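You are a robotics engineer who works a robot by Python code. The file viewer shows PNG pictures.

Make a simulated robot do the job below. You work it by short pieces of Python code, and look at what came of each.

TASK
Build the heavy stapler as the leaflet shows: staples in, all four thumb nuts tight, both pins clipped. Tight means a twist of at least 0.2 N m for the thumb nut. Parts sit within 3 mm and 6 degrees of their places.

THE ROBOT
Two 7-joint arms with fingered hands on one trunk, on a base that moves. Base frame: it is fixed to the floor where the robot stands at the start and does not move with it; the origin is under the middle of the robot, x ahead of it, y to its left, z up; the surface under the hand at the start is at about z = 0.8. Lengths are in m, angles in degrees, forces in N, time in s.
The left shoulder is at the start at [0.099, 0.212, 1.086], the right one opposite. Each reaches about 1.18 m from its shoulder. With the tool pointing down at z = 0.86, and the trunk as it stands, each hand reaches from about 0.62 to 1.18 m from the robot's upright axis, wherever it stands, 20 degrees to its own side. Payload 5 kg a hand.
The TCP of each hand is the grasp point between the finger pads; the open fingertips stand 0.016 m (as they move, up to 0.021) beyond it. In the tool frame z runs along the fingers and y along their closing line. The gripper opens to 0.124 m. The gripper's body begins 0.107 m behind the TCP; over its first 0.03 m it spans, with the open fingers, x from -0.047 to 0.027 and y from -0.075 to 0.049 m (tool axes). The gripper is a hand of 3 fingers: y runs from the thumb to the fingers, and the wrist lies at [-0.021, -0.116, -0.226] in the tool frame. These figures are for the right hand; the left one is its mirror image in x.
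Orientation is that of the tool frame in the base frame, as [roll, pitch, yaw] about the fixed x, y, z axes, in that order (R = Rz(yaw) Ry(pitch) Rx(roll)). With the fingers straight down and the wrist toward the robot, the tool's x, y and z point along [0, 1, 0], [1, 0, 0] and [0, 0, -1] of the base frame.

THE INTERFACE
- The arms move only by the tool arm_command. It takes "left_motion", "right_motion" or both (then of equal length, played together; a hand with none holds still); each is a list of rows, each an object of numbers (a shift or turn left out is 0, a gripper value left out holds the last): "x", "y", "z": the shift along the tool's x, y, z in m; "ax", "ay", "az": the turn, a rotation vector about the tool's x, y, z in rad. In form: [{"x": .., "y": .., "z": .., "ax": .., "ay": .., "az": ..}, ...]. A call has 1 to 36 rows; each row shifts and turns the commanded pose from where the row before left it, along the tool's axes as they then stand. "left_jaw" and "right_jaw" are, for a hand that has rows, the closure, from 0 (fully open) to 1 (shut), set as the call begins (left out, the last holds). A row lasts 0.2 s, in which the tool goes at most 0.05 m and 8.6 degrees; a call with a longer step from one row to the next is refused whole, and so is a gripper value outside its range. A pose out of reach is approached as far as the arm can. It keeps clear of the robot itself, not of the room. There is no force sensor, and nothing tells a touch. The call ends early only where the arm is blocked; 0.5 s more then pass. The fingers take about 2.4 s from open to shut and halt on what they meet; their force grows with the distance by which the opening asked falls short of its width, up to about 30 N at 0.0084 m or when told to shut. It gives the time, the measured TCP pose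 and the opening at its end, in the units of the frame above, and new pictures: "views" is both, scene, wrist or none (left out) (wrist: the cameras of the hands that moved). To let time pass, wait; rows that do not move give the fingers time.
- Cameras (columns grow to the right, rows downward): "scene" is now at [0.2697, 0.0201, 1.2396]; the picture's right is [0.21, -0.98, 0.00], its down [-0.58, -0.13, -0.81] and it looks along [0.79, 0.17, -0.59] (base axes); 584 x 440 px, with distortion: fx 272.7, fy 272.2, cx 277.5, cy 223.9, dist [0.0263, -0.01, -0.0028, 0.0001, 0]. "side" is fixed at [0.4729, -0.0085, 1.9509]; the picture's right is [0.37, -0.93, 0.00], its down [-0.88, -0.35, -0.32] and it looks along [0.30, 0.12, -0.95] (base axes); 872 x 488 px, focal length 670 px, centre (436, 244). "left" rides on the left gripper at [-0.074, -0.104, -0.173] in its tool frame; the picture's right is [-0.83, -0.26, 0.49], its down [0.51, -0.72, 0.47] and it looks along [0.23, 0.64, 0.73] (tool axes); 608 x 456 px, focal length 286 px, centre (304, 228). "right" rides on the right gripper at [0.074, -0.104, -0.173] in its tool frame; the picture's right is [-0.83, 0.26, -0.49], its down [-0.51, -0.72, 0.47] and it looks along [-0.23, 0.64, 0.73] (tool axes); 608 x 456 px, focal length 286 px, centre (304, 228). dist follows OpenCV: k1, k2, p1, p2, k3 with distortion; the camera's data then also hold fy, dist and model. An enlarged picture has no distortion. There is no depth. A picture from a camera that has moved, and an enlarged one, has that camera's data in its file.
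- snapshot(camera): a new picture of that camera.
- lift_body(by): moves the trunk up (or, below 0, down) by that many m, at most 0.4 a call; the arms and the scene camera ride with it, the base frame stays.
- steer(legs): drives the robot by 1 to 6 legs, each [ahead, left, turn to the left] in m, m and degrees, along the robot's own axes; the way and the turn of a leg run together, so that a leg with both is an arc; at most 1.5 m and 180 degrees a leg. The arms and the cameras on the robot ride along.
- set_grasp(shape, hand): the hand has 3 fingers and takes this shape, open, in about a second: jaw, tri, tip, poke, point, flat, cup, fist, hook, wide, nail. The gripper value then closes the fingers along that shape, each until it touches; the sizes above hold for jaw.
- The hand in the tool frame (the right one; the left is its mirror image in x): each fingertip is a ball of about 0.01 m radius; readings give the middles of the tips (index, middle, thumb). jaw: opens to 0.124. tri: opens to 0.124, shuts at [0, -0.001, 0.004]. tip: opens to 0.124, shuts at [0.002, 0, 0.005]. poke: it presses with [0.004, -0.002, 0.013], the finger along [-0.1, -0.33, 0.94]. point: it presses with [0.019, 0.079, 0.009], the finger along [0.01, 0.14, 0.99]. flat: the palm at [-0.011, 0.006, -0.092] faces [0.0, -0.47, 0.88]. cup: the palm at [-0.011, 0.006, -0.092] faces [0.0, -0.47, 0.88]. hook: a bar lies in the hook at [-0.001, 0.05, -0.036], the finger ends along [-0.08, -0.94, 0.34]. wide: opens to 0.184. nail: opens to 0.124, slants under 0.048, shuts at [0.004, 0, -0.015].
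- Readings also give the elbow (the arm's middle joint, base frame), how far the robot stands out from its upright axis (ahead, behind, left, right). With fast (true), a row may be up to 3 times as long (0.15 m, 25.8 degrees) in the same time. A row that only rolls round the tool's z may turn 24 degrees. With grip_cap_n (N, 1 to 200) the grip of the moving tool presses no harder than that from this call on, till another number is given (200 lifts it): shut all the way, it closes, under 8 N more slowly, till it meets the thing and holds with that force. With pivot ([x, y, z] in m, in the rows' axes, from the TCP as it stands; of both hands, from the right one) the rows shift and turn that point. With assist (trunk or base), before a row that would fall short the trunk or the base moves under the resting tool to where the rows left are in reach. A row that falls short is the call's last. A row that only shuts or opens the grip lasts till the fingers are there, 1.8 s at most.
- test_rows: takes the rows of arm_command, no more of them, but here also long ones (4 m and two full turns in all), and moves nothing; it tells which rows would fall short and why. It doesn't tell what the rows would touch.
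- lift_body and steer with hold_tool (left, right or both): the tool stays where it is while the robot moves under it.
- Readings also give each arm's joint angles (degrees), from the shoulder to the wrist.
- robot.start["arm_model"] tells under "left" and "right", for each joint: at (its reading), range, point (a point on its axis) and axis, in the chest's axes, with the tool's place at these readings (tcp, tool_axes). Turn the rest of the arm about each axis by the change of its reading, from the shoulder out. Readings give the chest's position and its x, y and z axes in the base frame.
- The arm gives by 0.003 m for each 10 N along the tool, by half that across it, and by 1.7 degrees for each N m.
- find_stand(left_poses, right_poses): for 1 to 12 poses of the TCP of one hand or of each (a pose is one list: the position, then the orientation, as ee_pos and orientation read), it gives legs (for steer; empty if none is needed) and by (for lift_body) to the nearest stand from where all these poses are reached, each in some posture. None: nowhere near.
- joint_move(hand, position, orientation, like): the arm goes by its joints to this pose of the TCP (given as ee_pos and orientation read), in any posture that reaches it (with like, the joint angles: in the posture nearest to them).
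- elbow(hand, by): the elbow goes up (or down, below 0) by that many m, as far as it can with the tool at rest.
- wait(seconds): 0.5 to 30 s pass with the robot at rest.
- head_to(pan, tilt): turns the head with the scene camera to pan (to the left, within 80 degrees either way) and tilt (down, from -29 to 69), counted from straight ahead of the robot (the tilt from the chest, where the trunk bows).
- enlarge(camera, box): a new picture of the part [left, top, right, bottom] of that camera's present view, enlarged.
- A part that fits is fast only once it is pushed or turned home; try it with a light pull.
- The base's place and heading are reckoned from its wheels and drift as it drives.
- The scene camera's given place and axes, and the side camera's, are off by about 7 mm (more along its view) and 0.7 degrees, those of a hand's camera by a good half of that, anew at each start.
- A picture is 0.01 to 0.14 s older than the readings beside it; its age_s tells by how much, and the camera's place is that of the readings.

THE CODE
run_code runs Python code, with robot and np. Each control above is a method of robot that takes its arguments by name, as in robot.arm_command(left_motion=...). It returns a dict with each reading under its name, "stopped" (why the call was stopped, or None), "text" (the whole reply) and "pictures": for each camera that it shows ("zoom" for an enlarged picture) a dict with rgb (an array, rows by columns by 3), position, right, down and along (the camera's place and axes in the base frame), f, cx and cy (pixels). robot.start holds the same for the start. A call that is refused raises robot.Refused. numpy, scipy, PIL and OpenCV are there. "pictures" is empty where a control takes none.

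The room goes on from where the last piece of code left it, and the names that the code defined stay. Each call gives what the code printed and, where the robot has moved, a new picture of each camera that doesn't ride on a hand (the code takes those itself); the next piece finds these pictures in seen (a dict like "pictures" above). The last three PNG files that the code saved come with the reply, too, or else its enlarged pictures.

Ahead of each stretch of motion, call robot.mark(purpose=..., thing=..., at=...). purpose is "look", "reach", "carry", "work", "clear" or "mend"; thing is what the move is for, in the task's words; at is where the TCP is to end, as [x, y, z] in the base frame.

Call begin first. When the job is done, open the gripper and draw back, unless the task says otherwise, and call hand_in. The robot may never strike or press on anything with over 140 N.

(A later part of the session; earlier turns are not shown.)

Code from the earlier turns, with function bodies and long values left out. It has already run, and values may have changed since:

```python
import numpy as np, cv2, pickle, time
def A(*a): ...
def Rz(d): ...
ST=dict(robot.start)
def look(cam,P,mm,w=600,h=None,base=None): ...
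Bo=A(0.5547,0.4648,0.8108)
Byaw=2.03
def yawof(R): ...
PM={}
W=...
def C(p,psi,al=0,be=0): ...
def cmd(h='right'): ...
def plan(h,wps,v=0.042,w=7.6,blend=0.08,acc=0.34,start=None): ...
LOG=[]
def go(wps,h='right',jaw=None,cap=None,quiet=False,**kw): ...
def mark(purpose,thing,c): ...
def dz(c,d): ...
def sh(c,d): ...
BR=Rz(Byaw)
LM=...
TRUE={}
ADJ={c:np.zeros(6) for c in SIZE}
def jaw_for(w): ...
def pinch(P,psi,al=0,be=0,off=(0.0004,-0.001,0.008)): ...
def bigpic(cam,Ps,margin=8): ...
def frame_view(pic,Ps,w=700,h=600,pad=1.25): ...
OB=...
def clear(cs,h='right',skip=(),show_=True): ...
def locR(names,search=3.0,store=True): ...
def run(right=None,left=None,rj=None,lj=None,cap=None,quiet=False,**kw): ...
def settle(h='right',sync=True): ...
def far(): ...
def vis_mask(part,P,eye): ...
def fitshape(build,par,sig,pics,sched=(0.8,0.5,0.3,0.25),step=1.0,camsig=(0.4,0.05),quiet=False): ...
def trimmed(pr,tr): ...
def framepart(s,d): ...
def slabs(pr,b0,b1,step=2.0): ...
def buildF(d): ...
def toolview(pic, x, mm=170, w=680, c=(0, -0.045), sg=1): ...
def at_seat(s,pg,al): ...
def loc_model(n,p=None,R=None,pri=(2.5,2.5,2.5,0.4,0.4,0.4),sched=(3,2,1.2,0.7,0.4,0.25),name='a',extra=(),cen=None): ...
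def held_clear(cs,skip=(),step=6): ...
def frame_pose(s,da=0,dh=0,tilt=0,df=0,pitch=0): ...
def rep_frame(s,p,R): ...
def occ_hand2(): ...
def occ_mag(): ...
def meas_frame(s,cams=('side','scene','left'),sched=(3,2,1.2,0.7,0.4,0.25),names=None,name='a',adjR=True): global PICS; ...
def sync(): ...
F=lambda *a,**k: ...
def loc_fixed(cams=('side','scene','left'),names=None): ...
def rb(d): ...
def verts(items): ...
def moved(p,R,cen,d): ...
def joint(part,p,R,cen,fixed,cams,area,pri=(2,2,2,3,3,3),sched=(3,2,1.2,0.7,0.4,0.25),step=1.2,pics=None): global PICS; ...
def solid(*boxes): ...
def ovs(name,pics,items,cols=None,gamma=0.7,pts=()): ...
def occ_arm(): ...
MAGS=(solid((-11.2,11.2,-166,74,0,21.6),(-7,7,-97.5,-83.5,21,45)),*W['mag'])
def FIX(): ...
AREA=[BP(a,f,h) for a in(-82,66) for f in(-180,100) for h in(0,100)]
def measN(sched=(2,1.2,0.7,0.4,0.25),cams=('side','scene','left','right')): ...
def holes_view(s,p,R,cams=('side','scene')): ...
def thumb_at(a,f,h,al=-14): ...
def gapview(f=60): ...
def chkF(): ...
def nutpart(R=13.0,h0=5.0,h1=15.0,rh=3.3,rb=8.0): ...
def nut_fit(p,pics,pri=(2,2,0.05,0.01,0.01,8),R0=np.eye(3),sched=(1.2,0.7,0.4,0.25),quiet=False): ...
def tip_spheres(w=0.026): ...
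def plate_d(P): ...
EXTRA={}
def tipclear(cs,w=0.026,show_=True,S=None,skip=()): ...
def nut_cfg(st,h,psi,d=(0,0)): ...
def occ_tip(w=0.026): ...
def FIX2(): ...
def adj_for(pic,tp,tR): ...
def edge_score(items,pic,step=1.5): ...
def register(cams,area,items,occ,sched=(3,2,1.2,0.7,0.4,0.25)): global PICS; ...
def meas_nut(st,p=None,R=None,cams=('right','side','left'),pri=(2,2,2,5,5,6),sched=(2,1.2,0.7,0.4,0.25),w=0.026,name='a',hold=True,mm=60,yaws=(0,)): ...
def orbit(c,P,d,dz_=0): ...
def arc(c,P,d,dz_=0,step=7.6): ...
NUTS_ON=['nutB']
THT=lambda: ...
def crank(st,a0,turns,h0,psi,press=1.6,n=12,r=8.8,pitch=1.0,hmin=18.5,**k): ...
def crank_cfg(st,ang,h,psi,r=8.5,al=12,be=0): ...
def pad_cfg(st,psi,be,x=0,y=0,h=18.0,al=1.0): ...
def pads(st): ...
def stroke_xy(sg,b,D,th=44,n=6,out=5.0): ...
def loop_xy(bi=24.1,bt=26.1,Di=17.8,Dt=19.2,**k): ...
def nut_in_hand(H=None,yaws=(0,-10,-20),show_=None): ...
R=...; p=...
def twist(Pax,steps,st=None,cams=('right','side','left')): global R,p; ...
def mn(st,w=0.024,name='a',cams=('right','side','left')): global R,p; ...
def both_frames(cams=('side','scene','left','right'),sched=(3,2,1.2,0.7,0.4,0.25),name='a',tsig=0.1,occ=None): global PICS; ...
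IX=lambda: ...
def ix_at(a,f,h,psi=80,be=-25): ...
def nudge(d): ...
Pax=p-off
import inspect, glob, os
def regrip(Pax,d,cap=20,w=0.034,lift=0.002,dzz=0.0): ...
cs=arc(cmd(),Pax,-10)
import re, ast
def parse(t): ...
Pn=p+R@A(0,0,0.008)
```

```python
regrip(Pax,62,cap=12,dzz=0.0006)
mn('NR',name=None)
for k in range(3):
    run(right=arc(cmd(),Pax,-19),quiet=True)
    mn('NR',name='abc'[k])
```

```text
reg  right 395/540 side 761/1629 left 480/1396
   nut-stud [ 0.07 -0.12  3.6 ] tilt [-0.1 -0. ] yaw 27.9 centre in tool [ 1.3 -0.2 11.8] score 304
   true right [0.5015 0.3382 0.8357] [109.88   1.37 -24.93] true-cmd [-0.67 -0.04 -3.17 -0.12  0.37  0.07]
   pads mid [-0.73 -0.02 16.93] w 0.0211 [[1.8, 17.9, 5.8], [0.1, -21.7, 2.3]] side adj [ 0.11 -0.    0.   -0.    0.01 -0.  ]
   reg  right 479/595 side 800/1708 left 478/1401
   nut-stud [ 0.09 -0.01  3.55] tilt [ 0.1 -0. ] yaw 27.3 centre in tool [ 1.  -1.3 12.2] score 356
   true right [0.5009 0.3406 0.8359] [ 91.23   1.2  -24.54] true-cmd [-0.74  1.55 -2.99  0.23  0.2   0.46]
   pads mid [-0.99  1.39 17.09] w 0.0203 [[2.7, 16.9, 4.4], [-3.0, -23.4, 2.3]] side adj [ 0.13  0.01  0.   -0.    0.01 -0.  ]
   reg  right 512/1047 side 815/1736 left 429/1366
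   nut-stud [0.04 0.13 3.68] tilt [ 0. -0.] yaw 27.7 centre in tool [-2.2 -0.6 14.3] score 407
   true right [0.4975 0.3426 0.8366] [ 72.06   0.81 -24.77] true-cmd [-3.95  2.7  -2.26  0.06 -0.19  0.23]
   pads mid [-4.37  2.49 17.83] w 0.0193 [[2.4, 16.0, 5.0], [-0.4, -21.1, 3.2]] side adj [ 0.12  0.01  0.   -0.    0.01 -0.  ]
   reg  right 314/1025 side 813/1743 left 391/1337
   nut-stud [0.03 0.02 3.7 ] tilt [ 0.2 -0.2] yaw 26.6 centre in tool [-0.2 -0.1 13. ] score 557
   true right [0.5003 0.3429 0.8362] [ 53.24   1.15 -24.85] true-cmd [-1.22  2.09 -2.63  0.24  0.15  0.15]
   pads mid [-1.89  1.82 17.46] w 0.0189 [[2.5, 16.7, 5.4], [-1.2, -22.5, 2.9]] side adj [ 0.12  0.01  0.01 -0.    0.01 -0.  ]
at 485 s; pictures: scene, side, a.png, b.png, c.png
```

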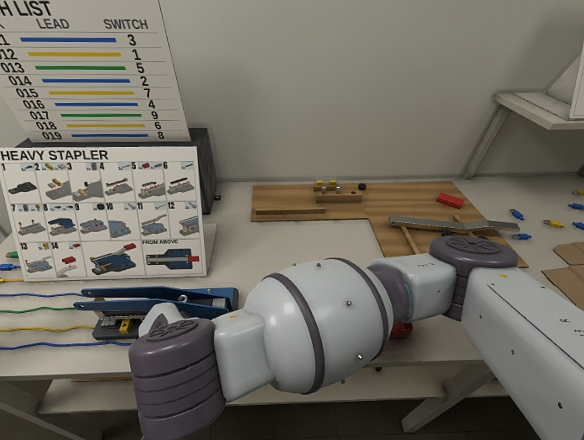

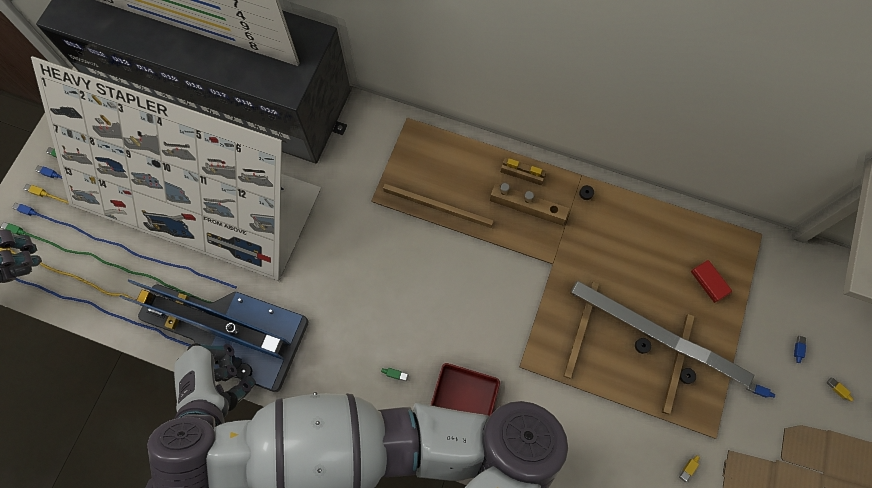

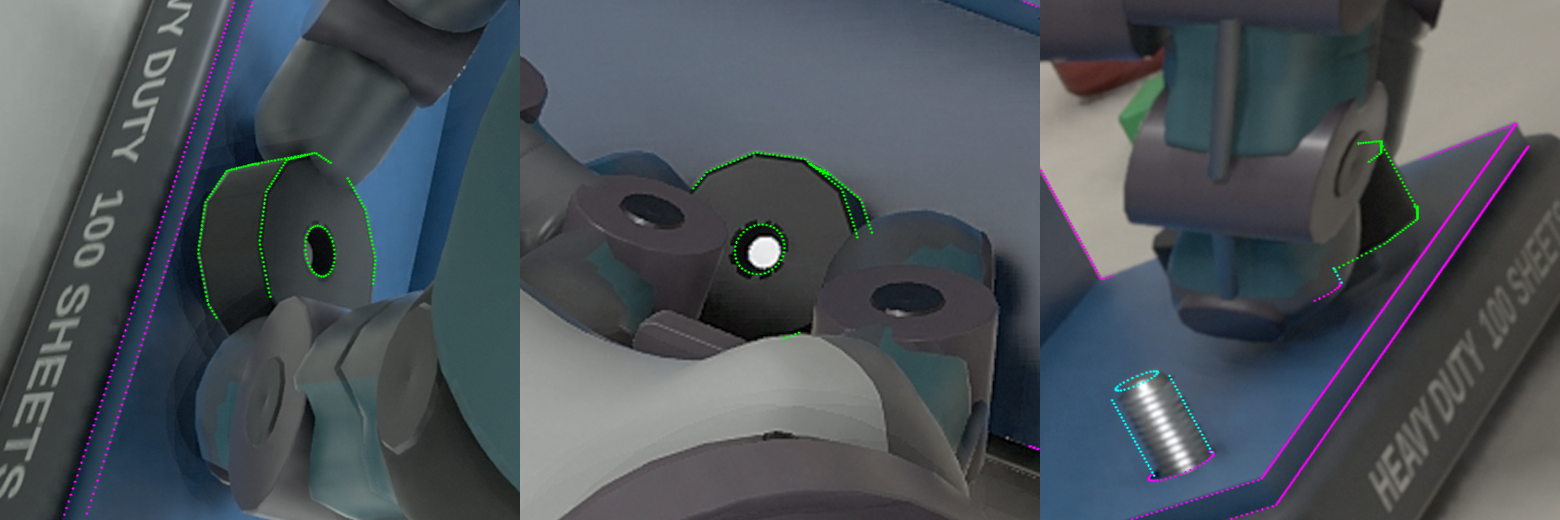

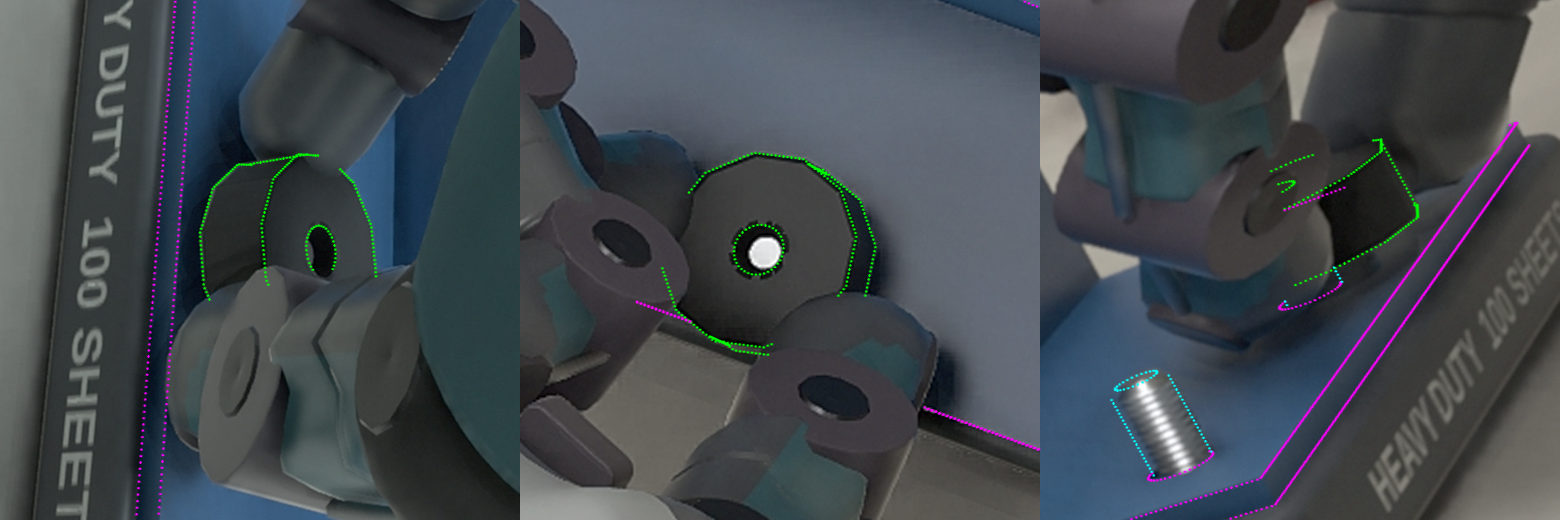

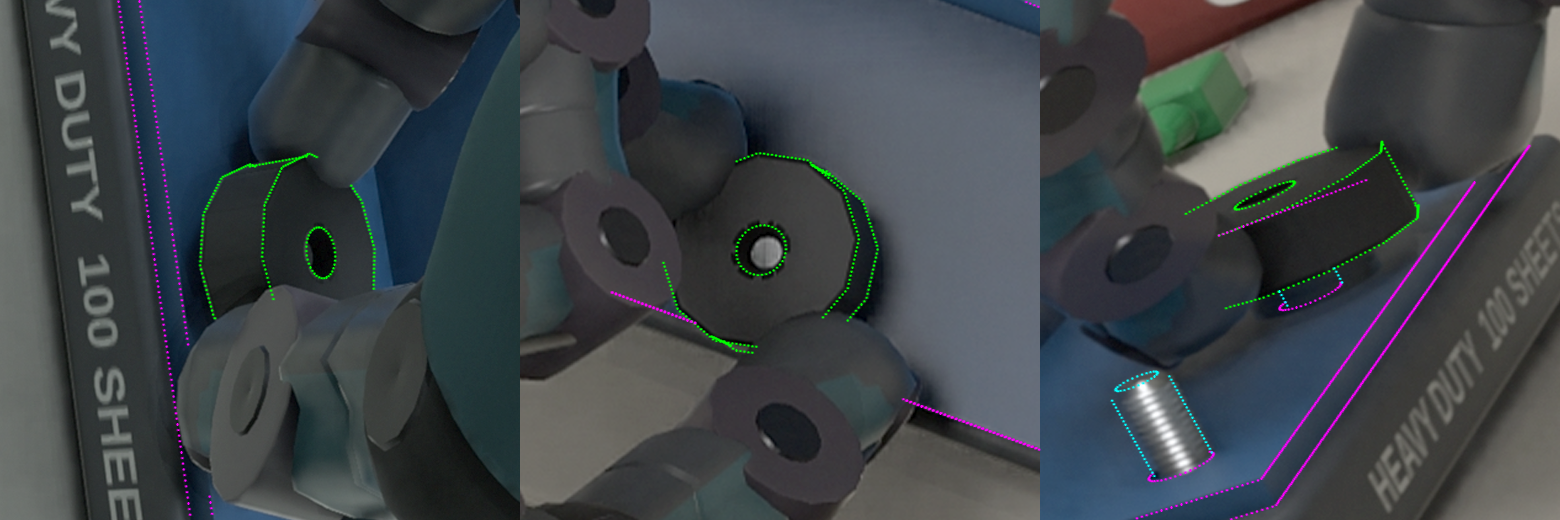

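```python
regrip(Pax,58,cap=32)
mn('NR',name=None)
for k in range(3):
    run(right=arc(cmd(),Pax,-20),quiet=True)
    mn('NR',name='a' if k==2 else None)
```

```text
reg  right 398/541 side 735/1627 left 489/1395
   nut-stud [ 0.06 -0.04  3.62] tilt [-0. -0.] yaw 25.8 centre in tool [ 2.9  0.1 11.2] score 300
   true right [0.5031 0.3386 0.8358] [111.     1.03 -24.8 ] true-cmd [ 0.96  0.36 -3.08  0.    0.03  0.2 ]
   pads mid [ 0.92  0.29 17.01] w 0.0197 [[2.7, 18.7, 5.1], [0.9, -20.0, 3.2]] side adj [ 0.1   0.01 -0.01 -0.    0.01 -0.  ]
   reg  right 491/604 side 776/1708 left 490/1402
   nut-stud [0.03 0.   3.62] tilt [ 0.1 -0. ] yaw 27.1 centre in tool [ 0.4 -1.2 12. ] score 351
   true right [0.5002 0.3405 0.8355] [ 91.52   1.5  -24.77] true-cmd [-1.4   1.43 -3.33  0.52  0.5   0.23]
   pads mid [-1.61  1.35 16.76] w 0.0162 [[3.5, 15.5, 4.4], [-6.4, -20.9, 2.4]] side adj [ 0.11  0.02 -0.01 -0.    0.01 -0.01]
   reg  right 452/1029 side 792/1737 left 437/1366
   nut-stud [ 0.22 -0.81  3.57] tilt [ 0.  -0.1] yaw 4.8 centre in tool [-0.7 -4.8 13.2] score 278
   true right [0.5007 0.3451 0.8361] [ 71.82   1.34 -24.72] true-cmd [-0.7   5.1  -2.7   0.82  0.34  0.28]
   pads mid [-1.03  4.89 17.38] w 0.0122 [[4.6, 11.0, 3.4], [-10.4, -8.8, 0.1]] side adj [ 0.12  0.   -0.    0.    0.01 -0.01]
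   reg  right 336/1040 side 402/1743 left 404/1332
   nut-stud [ 0.38 -0.53  3.45] tilt [-0. -0.] yaw 21.0 centre in tool [-4.6 -6.2 14.6] score 268
   true right [0.501  0.3502 0.8357] [ 51.54   0.76 -24.56] true-cmd [-0.54  9.27 -3.15  0.54 -0.24  0.44]
   pads mid [-1.04  8.98 16.92] w 0.0109 [[4.6, 6.8, 2.8], [-14.7, -9.6, -0.5]] side adj [-0.3  -0.06 -0.08 -0.   -0.03  0.02]
at 493 s; pictures: scene, side, a.png
```

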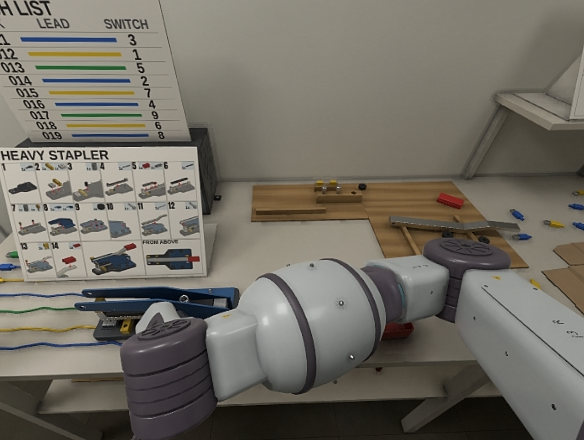

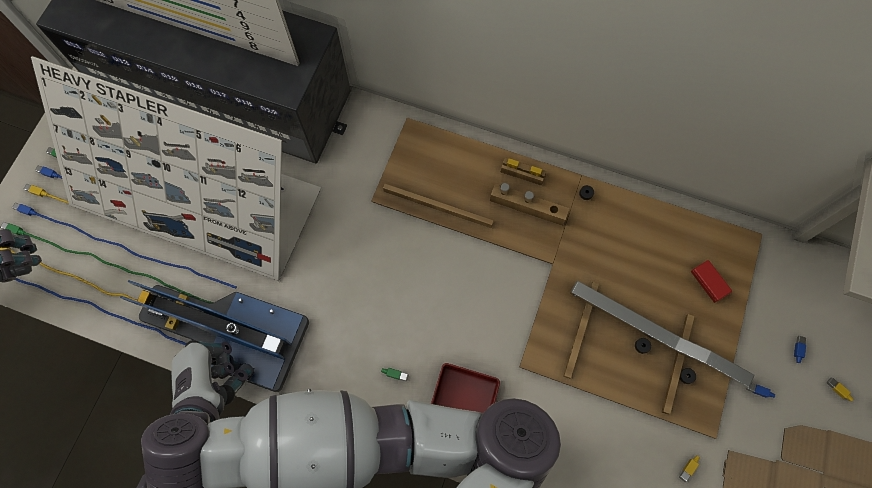

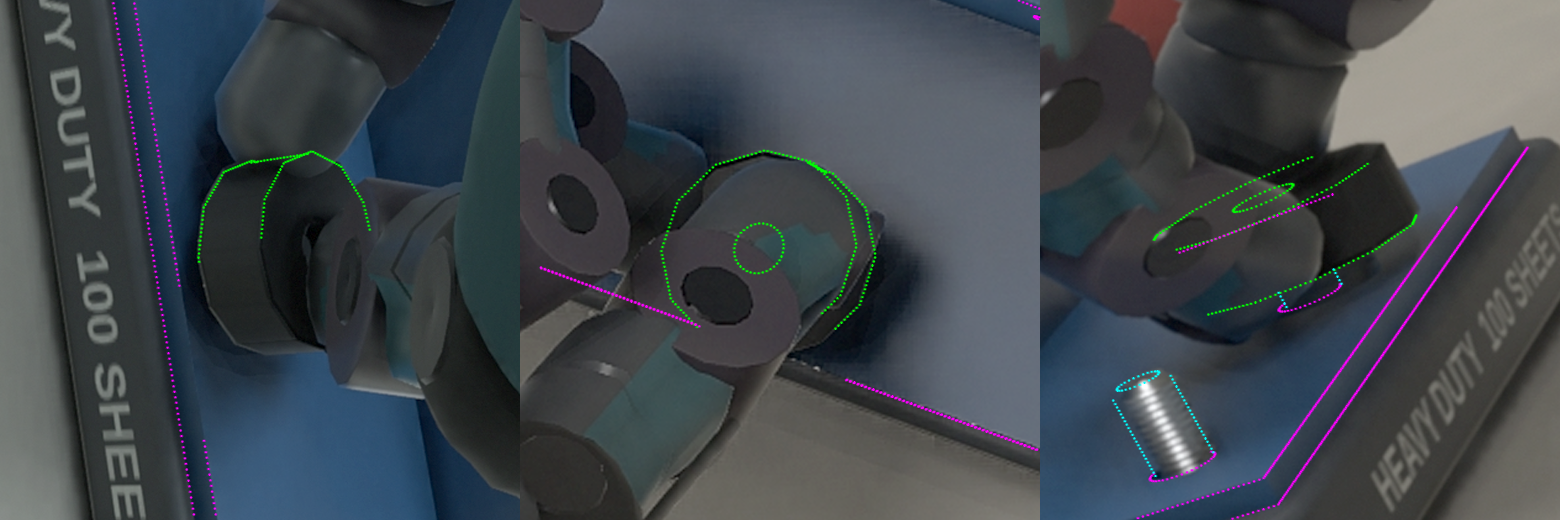

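```python
for k in range(len(LOG)-10,len(LOG)):
    d=parse(LOG[k]); ft=np.array(d['right_fingertips'])*1e3
    print(k,d['t'],d['right_ee_pos'],d['right_orientation'],d['right_gripper_width'],ft[0].round(1),ft[2].round(1),'shear %.1f'%(ft[0,0]-ft[2,0]))
c=cmd(); up=dz(c,0.075); up[3]=66
cs=[c]*3+plan('right',[dz(c,0.025),up],v=[0.02,0.04])
tipclear(cs,w=0.036,skip=('nut',)); clear(cs)
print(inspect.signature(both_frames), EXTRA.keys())
```

```text
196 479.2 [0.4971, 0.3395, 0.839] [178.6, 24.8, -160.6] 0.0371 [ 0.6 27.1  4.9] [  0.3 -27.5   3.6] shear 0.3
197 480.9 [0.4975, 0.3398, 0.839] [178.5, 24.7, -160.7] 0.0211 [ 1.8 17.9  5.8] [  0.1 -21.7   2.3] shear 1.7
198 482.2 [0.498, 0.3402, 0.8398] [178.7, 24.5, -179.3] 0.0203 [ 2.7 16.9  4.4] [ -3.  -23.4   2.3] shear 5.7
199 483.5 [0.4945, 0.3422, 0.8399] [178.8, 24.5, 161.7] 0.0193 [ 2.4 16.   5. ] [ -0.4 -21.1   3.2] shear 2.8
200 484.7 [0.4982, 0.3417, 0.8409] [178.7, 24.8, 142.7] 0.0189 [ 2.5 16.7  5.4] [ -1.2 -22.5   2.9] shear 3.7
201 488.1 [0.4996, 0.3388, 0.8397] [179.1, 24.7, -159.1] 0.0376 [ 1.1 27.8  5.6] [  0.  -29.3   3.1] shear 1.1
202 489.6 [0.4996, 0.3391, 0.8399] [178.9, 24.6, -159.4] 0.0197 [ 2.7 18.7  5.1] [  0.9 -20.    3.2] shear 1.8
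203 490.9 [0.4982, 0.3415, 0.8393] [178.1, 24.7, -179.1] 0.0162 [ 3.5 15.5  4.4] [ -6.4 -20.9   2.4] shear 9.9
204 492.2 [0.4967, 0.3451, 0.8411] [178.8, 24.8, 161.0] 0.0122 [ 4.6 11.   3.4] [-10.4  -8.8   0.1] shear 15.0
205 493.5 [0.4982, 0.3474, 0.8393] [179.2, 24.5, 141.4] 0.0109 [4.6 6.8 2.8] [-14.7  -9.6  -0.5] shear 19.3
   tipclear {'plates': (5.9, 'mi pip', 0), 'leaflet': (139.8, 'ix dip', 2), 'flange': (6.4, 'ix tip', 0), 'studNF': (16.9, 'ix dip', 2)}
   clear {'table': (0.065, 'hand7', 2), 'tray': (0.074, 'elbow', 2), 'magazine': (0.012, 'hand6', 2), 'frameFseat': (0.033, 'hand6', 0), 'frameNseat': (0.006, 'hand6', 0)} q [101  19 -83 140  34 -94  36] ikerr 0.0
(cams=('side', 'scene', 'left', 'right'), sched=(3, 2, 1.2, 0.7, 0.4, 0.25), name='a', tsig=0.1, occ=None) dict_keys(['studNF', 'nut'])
at 493 s; pictures: none, as the robot has not moved
```

```python
mark('clear','thumb nut',up)
run(right=cs,rj=jaw_for(0.038),cap=8)
ADJ['side']=np.zeros(6)
p,R=meas_nut('NR',p=p,R=Rz(yawof(R)),w=0.038,hold=False,mm=70,yaws=(0,10,20),name='b',pri=(1,1,1,0.3,0.3,6)); pads('NR')
print(np.round(ADJ['left'],4), np.round(ADJ['side'],5))
```

```text
right at [0.505  0.343  0.9092] [ 65.8   0.7 -25.2] err mm/deg [ 3.5  2.1 -4.6 -0.2 -0.3 -0.2] w 0.0388 q [101  18 -83 139  34 -94  36] elb [ 0.55 -0.13  1.02] t 496.8
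   reg  right 491/1178 side 481/1759 left 494/1441
   nut-stud [-0.07 -0.04  3.7 ] tilt [ 0.1 -0.1] yaw 21.8 centre in tool [32.2 -5.2 80. ] score 690
   true right [0.5022 0.3453 0.9107] [ 65.5    0.74 -25.06] true-cmd [ 0.66  4.37 -3.2  -0.5  -0.26 -0.06]
   pads mid [ 0.38  4.65 91.9 ] w 0.0388 [[1.4, 28.8, 4.3], [0.4, -31.2, 4.4]] side adj [-0.32 -0.04 -0.07 -0.   -0.03  0.02]
[-0.0041  0.0012 -0.0048 -0.0025  0.003   0.0026] [-0.0003 -0.     -0.0001 -0.     -0.0005  0.0004]
at 497 s; pictures: scene, side, b.png
```

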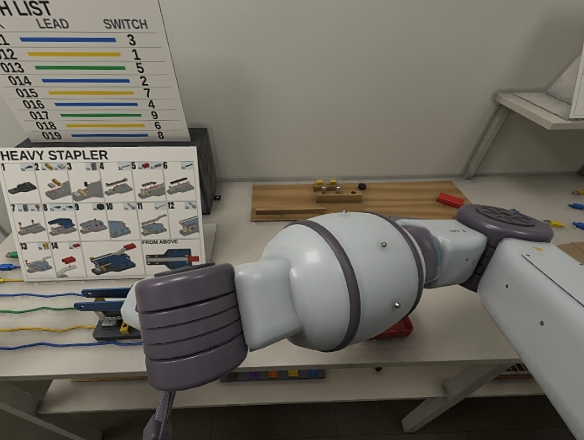

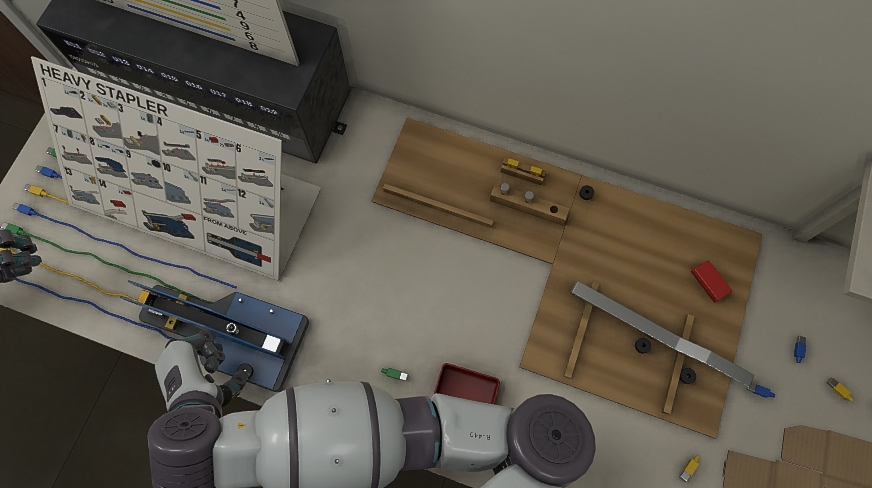

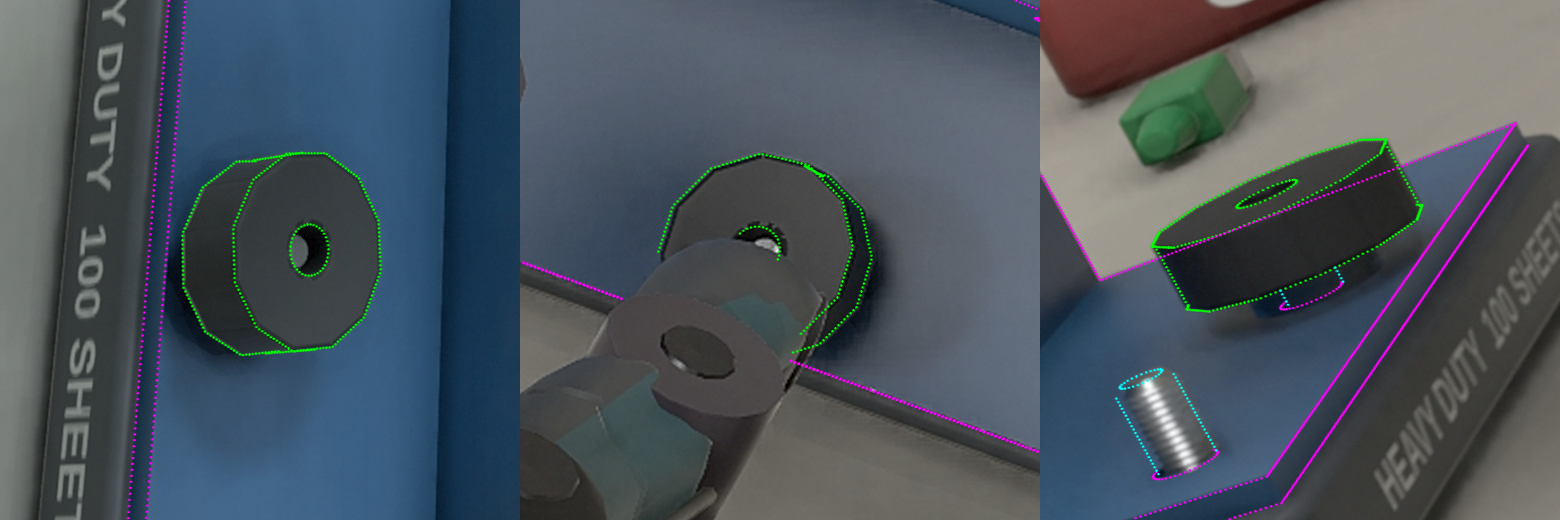

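```python
src='''
STAP=['anvil','bar','pusher','strip1','strip2','spring1','spring2','mag','cover','driver','frameN','frameF']
def shift_base(dp,dyaw):
    global Bo,BR,Byaw,MAGS
    Q=Rz(dyaw); o=Bo.copy(); f=lambda p:o+dp+Q@(np.asarray(p)-o)
    for k in STAP+list(NUTS_ON): W[k]=(f(W[k][0]),Q@W[k][1])
    for k in LM:
        if not k.startswith(('nut','pin')): LM[k]=(LM[k][0],f(LM[k][1]),Q@LM[k][2])+tuple(LM[k][3:])
    for k in('magazine','frameFseat','frameNseat'): OB[k]=(f(OB[k][0]),Q@OB[k][1])+tuple(OB[k][2:])
    MAGS=(MAGS[0],f(MAGS[1]),Q@MAGS[2]); Bo=o+dp; Byaw=Byaw+dyaw; BR=Rz(Byaw)
def stap_items(): return FIX2()+[(PM['nut12'],*W[k]) for k in NUTS_ON]
def track_base(apply=True,name='a',sched=(3,2,1.2,0.7,0.4,0.25),w=0.038):
    occ_tip(w); ADJ['side']=np.zeros(6); q=bigpic('side',AREA); its=stap_items()
    def bd(d):
        Q=Rz(d['r']); dp=A(d['x'],d['y'],0)*1e-3
        return [(a,Bo+dp+Q@(b-Bo),Q@c) for a,b,c in its]
    o,adjs=fitshape(bd,dict(x=0.,y=0.,r=0.),dict(x=2,y=2,r=1),[q],sched=sched,step=1.0,camsig=[(0.01,0.001)])
    it=bd(o); print('   score',edge_score(it,q))
    if name: ovs(name,[frame_view(q,AREA,1500,900,1.0)],it)
    if apply: shift_base(A(o['x'],o['y'],0)*1e-3,o['r'])
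    return o
'''
open('mylib17.py','w').write(src); exec(src)
print(LM['studFF'][1:],OB['magazine'],MAGS[1:],Byaw)
o=track_base(apply=False)
```

```text
(array([0.6111, 0.4019, 0.8108]), array([[ 0.9994, -0.0354,  0.    ],
       [ 0.0354,  0.9994,  0.    ],
       [ 0.    ,  0.    ,  1.    ]])) (array([0.5568, 0.4188, 0.8568]), array([[ 0.9994, -0.0354,  0.    ],
       [ 0.0354,  0.9994,  0.    ],
       [ 0.    ,  0.    ,  1.    ]]), array([0.0115, 0.12  , 0.023 ])) (array([0.5554, 0.4647, 0.8343]), array([[ 0.9994, -0.0333, -0.    ],
       [ 0.0333,  0.9994, -0.001 ],
       [ 0.0001,  0.001 ,  1.    ]])) 2.03
  n 2883 inl 0.81 {'x': '-0.35~0.03', 'y': '-1.00~0.04', 'r': '0.31~0.01'}
  cams [[-0.0, -0.0, -0.0, 0.0, -0.0, 0.0]]
   score (np.float32(1446.2455), np.int64(1813))
at 497 s; pictures: a.png
```

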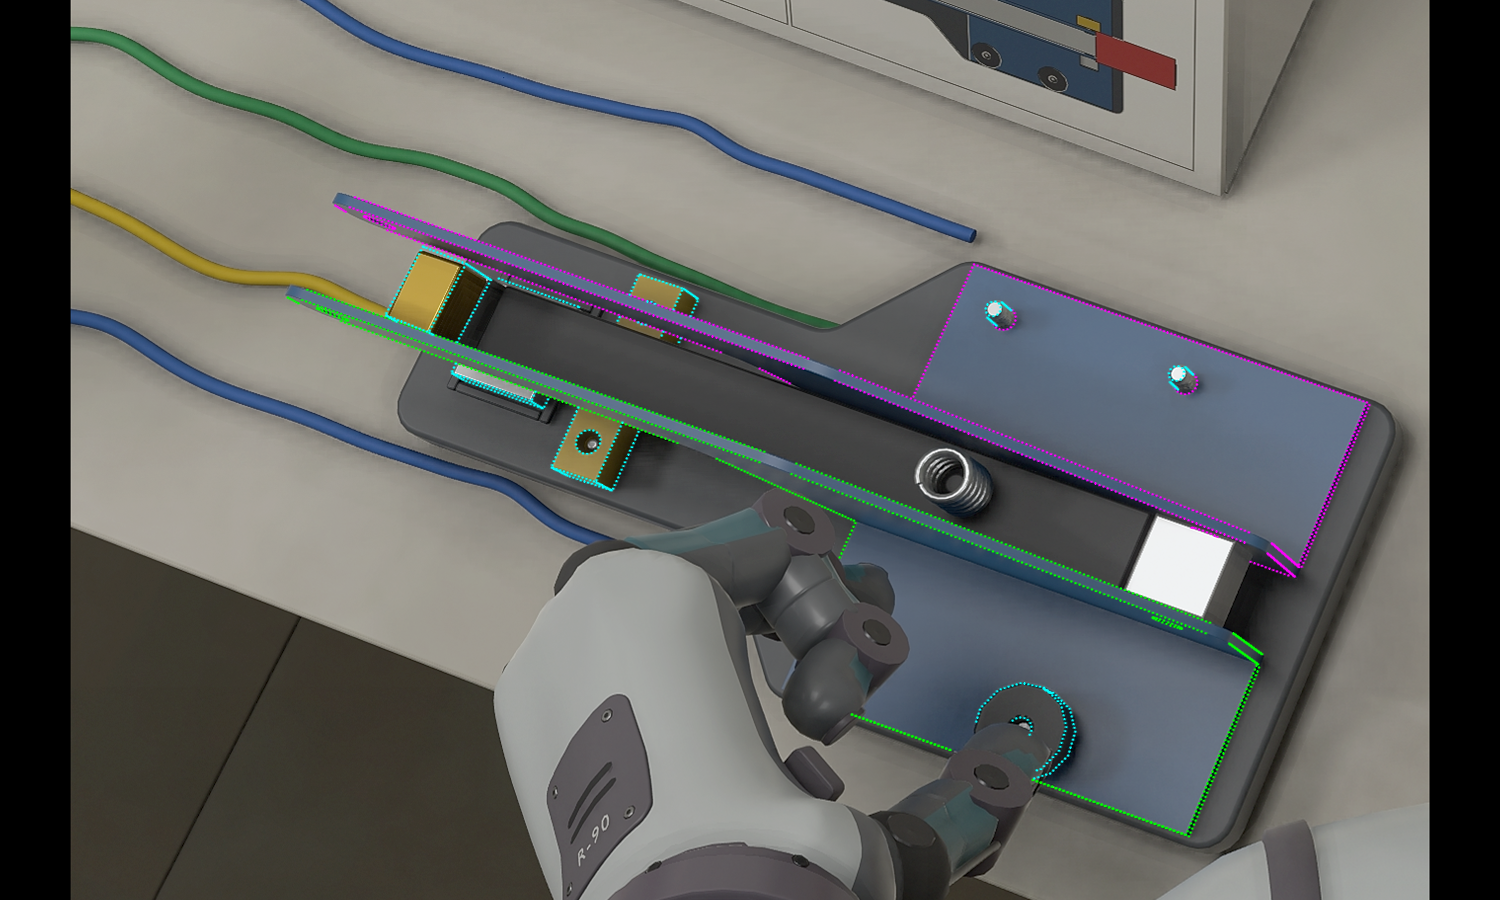

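```python
shift_base(A(o['x'],o['y'],0)*1e-3,o['r']); print(Bo,Byaw)
register(('right','side','left'),AREA,stap_items(),lambda:occ_tip(0.038))
both_frames(cams=('side','left','right'))
print(W['nutC'],W['nutD'],W['nutA'])
print(OB['lever'],OB['riserF'],OB['riserR'])
```

```text
[0.5544 0.4638 0.8108] 2.3352989418714385
   reg  right 914/1250 side 1457/1805 left 825/1527
  n 5513 inl 0.73 {'xN': '0.33~0.06', 'yN': '0.15~0.06', 'zN': '-0.09~0.05', 'tN': '-0.01~0.04', 'rN': '0.23~0.02', 'xF': '-0.16~0.06', 'yF': '0.18~0.07', 'zF': '-0.14~0.05', 'tF': '0.05~0.04', 'rF': '0.01~0.02'}
  cams [[0.01, 0.02, -0.04, -0.0, -0.0, -0.0], [0.13, -0.13, -0.24, -0.03, -0.02, -0.02], [-1.69, -2.77, 3.73, -0.27, -0.1, -0.07]]
   hole -65 [ 0.22 -0.03 -0.09]
   hole -123 [ 0.45 -0.03 -0.09]
   heel [-11.89 -49.77  -0.09] [ -11.39 -174.77   -0.09] nose [-12.43  83.23  77.91]
   hole -65 [-0.16  0.2  -0.17]
   hole -123 [-0.15  0.2  -0.17]
   heel [ 12.18 -49.71  -0.14] [  12.21 -174.71   -0.14] nose [12.22 83.28 77.87]
(array([ 0.7947, -0.2683,  0.7998]), array([[ 0.9526, -0.3041,  0.    ],
       [ 0.3041,  0.9526, -0.    ],
       [-0.    ,  0.    ,  1.    ]])) (array([ 0.773 , -0.3525,  0.7998]), array([[ 0.9999,  0.0124,  0.    ],
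       [-0.0124,  0.9999,  0.    ],
       [-0.    , -0.    ,  1.    ]])) (array([ 1.0293, -0.0936,  0.7998]), array([[ 0.9999, -0.0102,  0.    ],
       [ 0.0102,  0.9999, -0.    ],
       [-0.    ,  0.    ,  1.    ]]))
(array([ 0.826, -0.29 ,  0.845]), array([[ 0.9869,  0.1616,  0.    ],
       [-0.1616,  0.9869, -0.    ],
       [-0.    ,  0.    ,  1.    ]]), array([0.012, 0.165, 0.02 ])) (array([ 0.785 , -0.163 ,  0.8143]), array([[ 0.9996, -0.0297,  0.    ],
       [ 0.0297,  0.9996,  0.    ],
       [ 0.    ,  0.    ,  1.    ]]), array([0.088 , 0.006 , 0.0145])) (array([ 0.79  , -0.331 ,  0.8143]), array([[ 0.9996, -0.0297,  0.    ],
       [ 0.0297,  0.9996,  0.    ],
       [ 0.    ,  0.    ,  1.    ]]), array([0.088 , 0.006 , 0.0145]))
at 497 s; pictures: a.png
```

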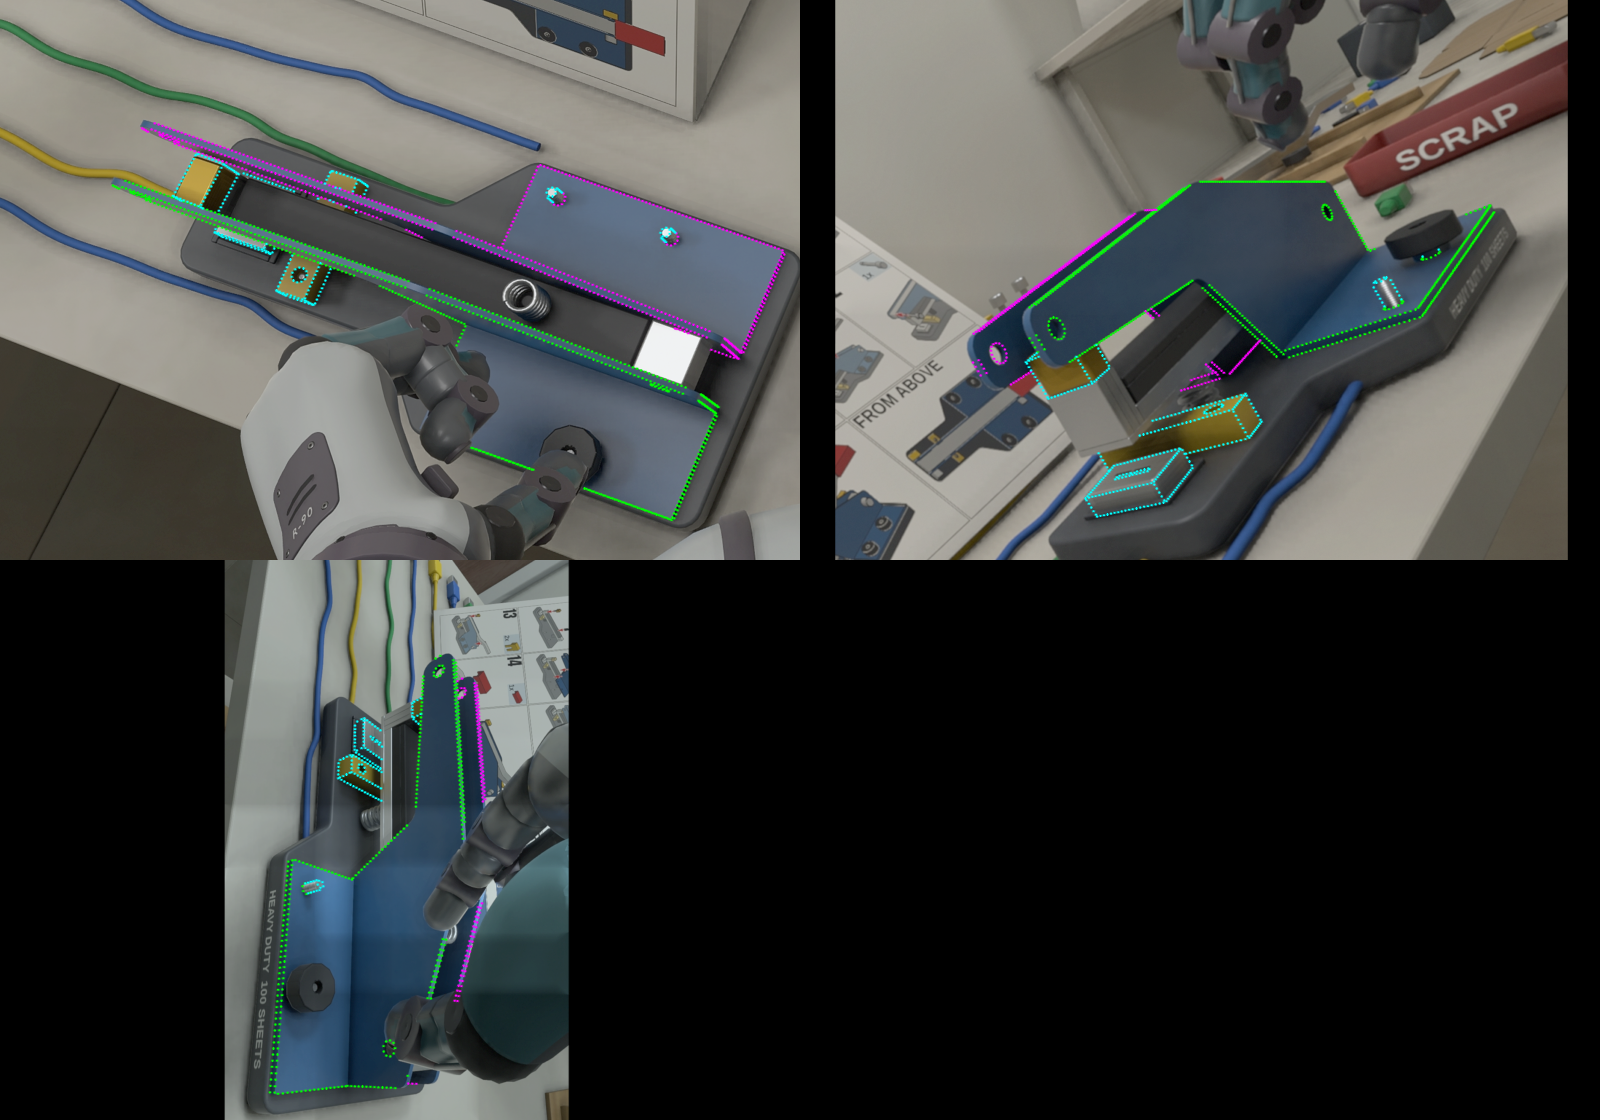

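```python
EXTRA.clear(); EXTRA.update(lever=OB['lever'],riserF=OB['riserF'],riserR=OB['riserR'])
NOFF=(0.0003,-0.001,0.009)
far()
gC=pinch(W['nutC'][0]+A(0,0,0.012),81,1,-25,off=NOFF); hC=dz(gC,0.045)
mid=C(A(0.60,0.12,0.945),74,1,-25)
cs=plan('right',[mid,dz(sh(hC,A(-0.03,0.06,0)) if False else hC,0.035),hC],v=[0.042,0.042,0.03],blend=[0.1,0.04])
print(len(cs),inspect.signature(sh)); clear(cs); tipclear(cs,0.038); tipclear([gC],0.038); clear([gC])
```

```text
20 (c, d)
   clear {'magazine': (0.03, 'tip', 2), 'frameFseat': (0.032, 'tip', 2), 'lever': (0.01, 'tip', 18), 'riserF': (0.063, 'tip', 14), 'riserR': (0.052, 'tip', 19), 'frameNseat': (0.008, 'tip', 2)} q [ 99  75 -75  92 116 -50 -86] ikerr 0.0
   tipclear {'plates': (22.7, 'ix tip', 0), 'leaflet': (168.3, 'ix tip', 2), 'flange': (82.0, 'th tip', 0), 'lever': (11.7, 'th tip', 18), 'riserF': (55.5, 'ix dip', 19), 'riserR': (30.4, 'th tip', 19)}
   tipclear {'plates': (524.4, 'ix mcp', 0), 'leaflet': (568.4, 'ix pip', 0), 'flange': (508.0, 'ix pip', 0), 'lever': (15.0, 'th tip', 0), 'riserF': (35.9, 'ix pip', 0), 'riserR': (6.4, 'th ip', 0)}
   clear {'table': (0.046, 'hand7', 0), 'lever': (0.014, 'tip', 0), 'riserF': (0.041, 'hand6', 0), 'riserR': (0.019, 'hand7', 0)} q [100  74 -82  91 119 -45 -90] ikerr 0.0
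at 497 s; pictures: none, as the robot has not moved
```

```python
mid=C(A(0.57,0.20,0.955),72,1,-25)
cs=plan('right',[mid,dz(hC,0.035),hC],v=[0.042,0.042,0.03],blend=[0.1,0.04])
clear(cs); mark('reach','thumb nut',gC)
run(right=cs)
q=locR(['nutC']); settle(sync=False)
ovs('a',[look('right',W['nutC'][0]+A(0,0,0.01),120,800),look('side',W['nutC'][0]+A(0,0,0.01),120,800)],[(PM['nut12'],*W['nutC'])])
```

```text
clear {'magazine': (0.034, 'tip', 1), 'frameFseat': (0.034, 'tip', 2), 'lever': (0.01, 'tip', 18), 'riserF': (0.064, 'tip', 14), 'riserR': (0.052, 'tip', 19), 'frameNseat': (0.013, 'tip', 2)} q [ 97  74 -72  92 115 -50 -85] ikerr 0.0
right at [ 0.7901 -0.2665  0.863 ] [ 80.6   0.7 -24.9] err mm/deg [-1.2  0.4 -2.1 -0.4 -0.3  0.1] w 0.0388 q [ 96  74 -72  92 114 -50 -84] elb [ 0.26 -0.47  1.12] t 501.3
   right  nutC(1.20,-1.34|0.36)
   adj right [-0.91  0.99 -0.32] [-0.06 -0.05  0.  ] res {'nutC': 0.02}
   true right [ 0.7907 -0.2683  0.8613] [ 80.54   0.65 -24.89] true-cmd [-0.65 -1.46 -3.77 -0.46 -0.35  0.11]
at 501 s; pictures: scene, side, a.png
```

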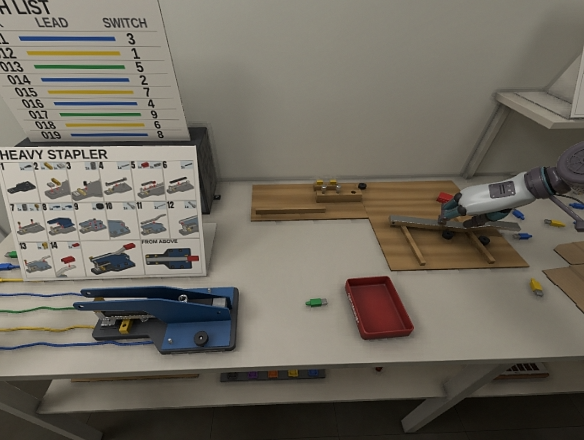

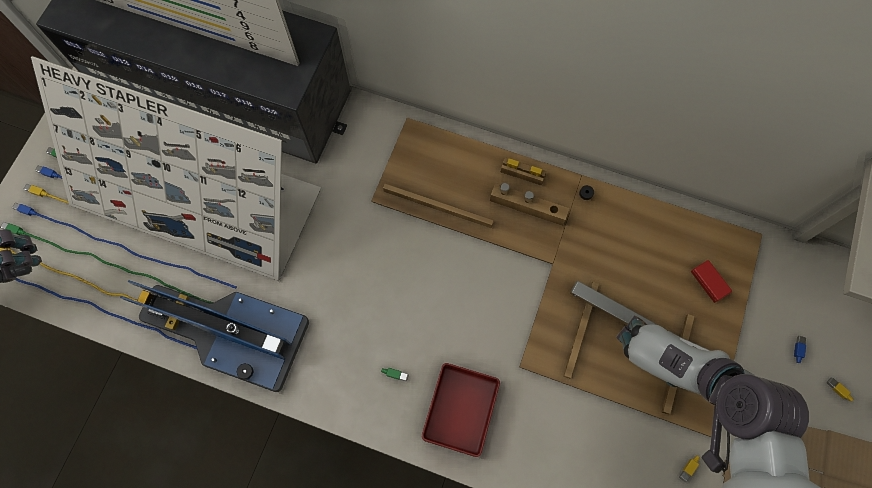

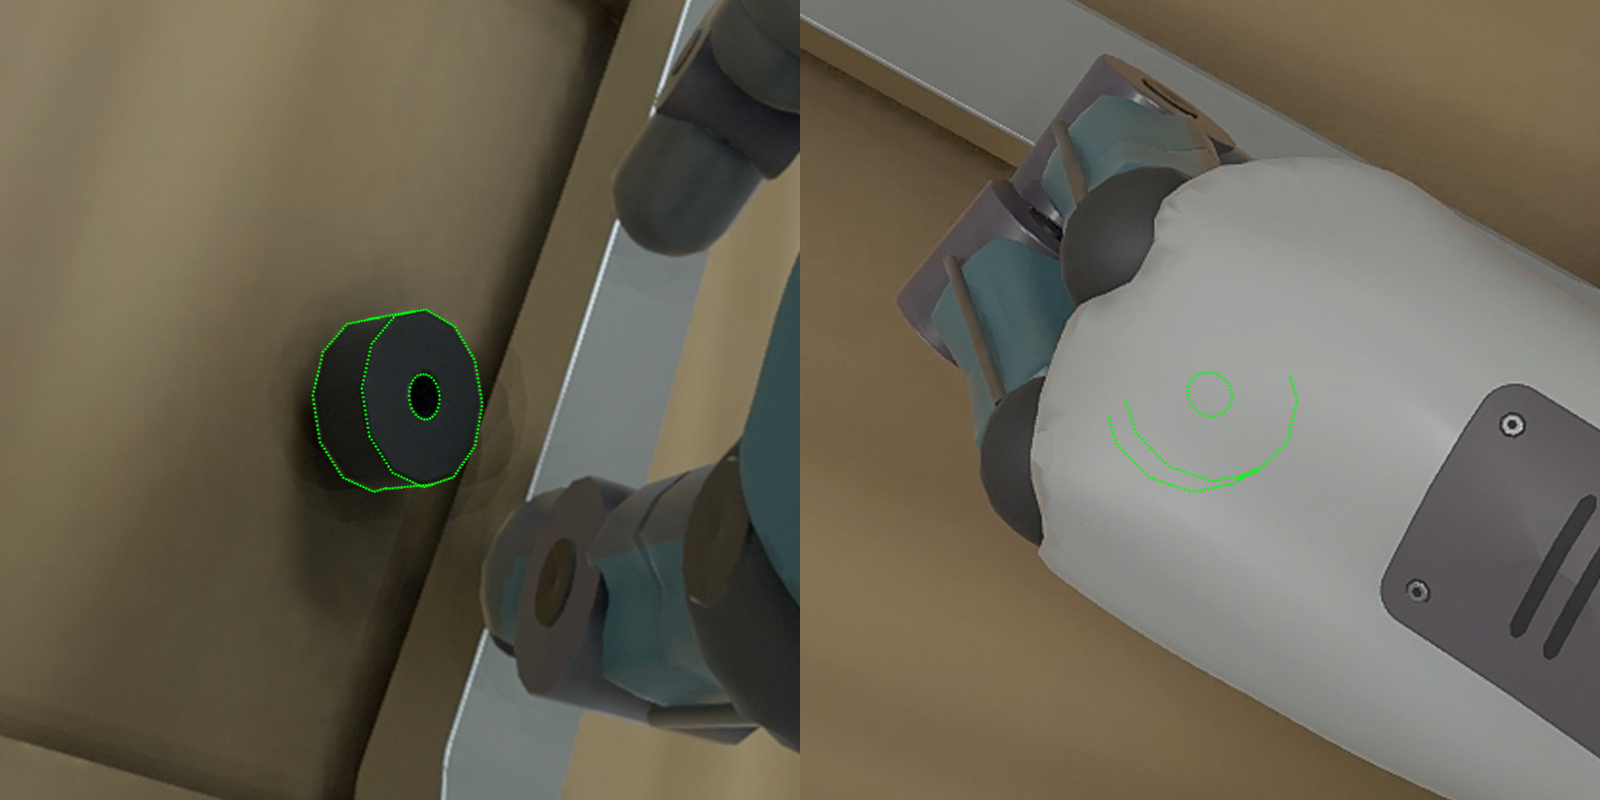

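```python
sync()
gC=pinch(W['nutC'][0]+A(0,0,0.013),81,1,-25,off=NOFF)
go([dz(gC,0.02),gC],v=[0.02,0.012])
locR(['nutC'],store=False); settle(sync=False)
print(np.round((W['nutC'][0]+A(0,0,0.01)-TRUE['right'][0])@TRUE['right'][1]*1e3,1))
ovs('a',[look('right',W['nutC'][0]+A(0,0,0.01),90,700)],[(PM['nut12'],*W['nutC'])])
```

```text
right at [ 0.7925 -0.2635  0.8221] [ 81.1   1.3 -25.3] err mm/deg [ 1.1  3.4  1.   0.1  0.3 -0.3] w 0.0388 q [ 93  73 -71  91 116 -48 -88] elb [ 0.27 -0.46  1.11] t 502.4
   right  nutC(1.13,-0.12|0.32)
   adj right [-0.94  0.09 -0.02] [-0.   -0.05  0.01] res {'nutC': 0.02}
   true right [ 0.7923 -0.2656  0.8216] [ 81.18   1.12 -25.29] true-cmd [ 0.96  1.31  0.5   0.18  0.12 -0.29]
[ 2.5 -2.5 11.8]
at 502 s; pictures: scene, side, a.png
```

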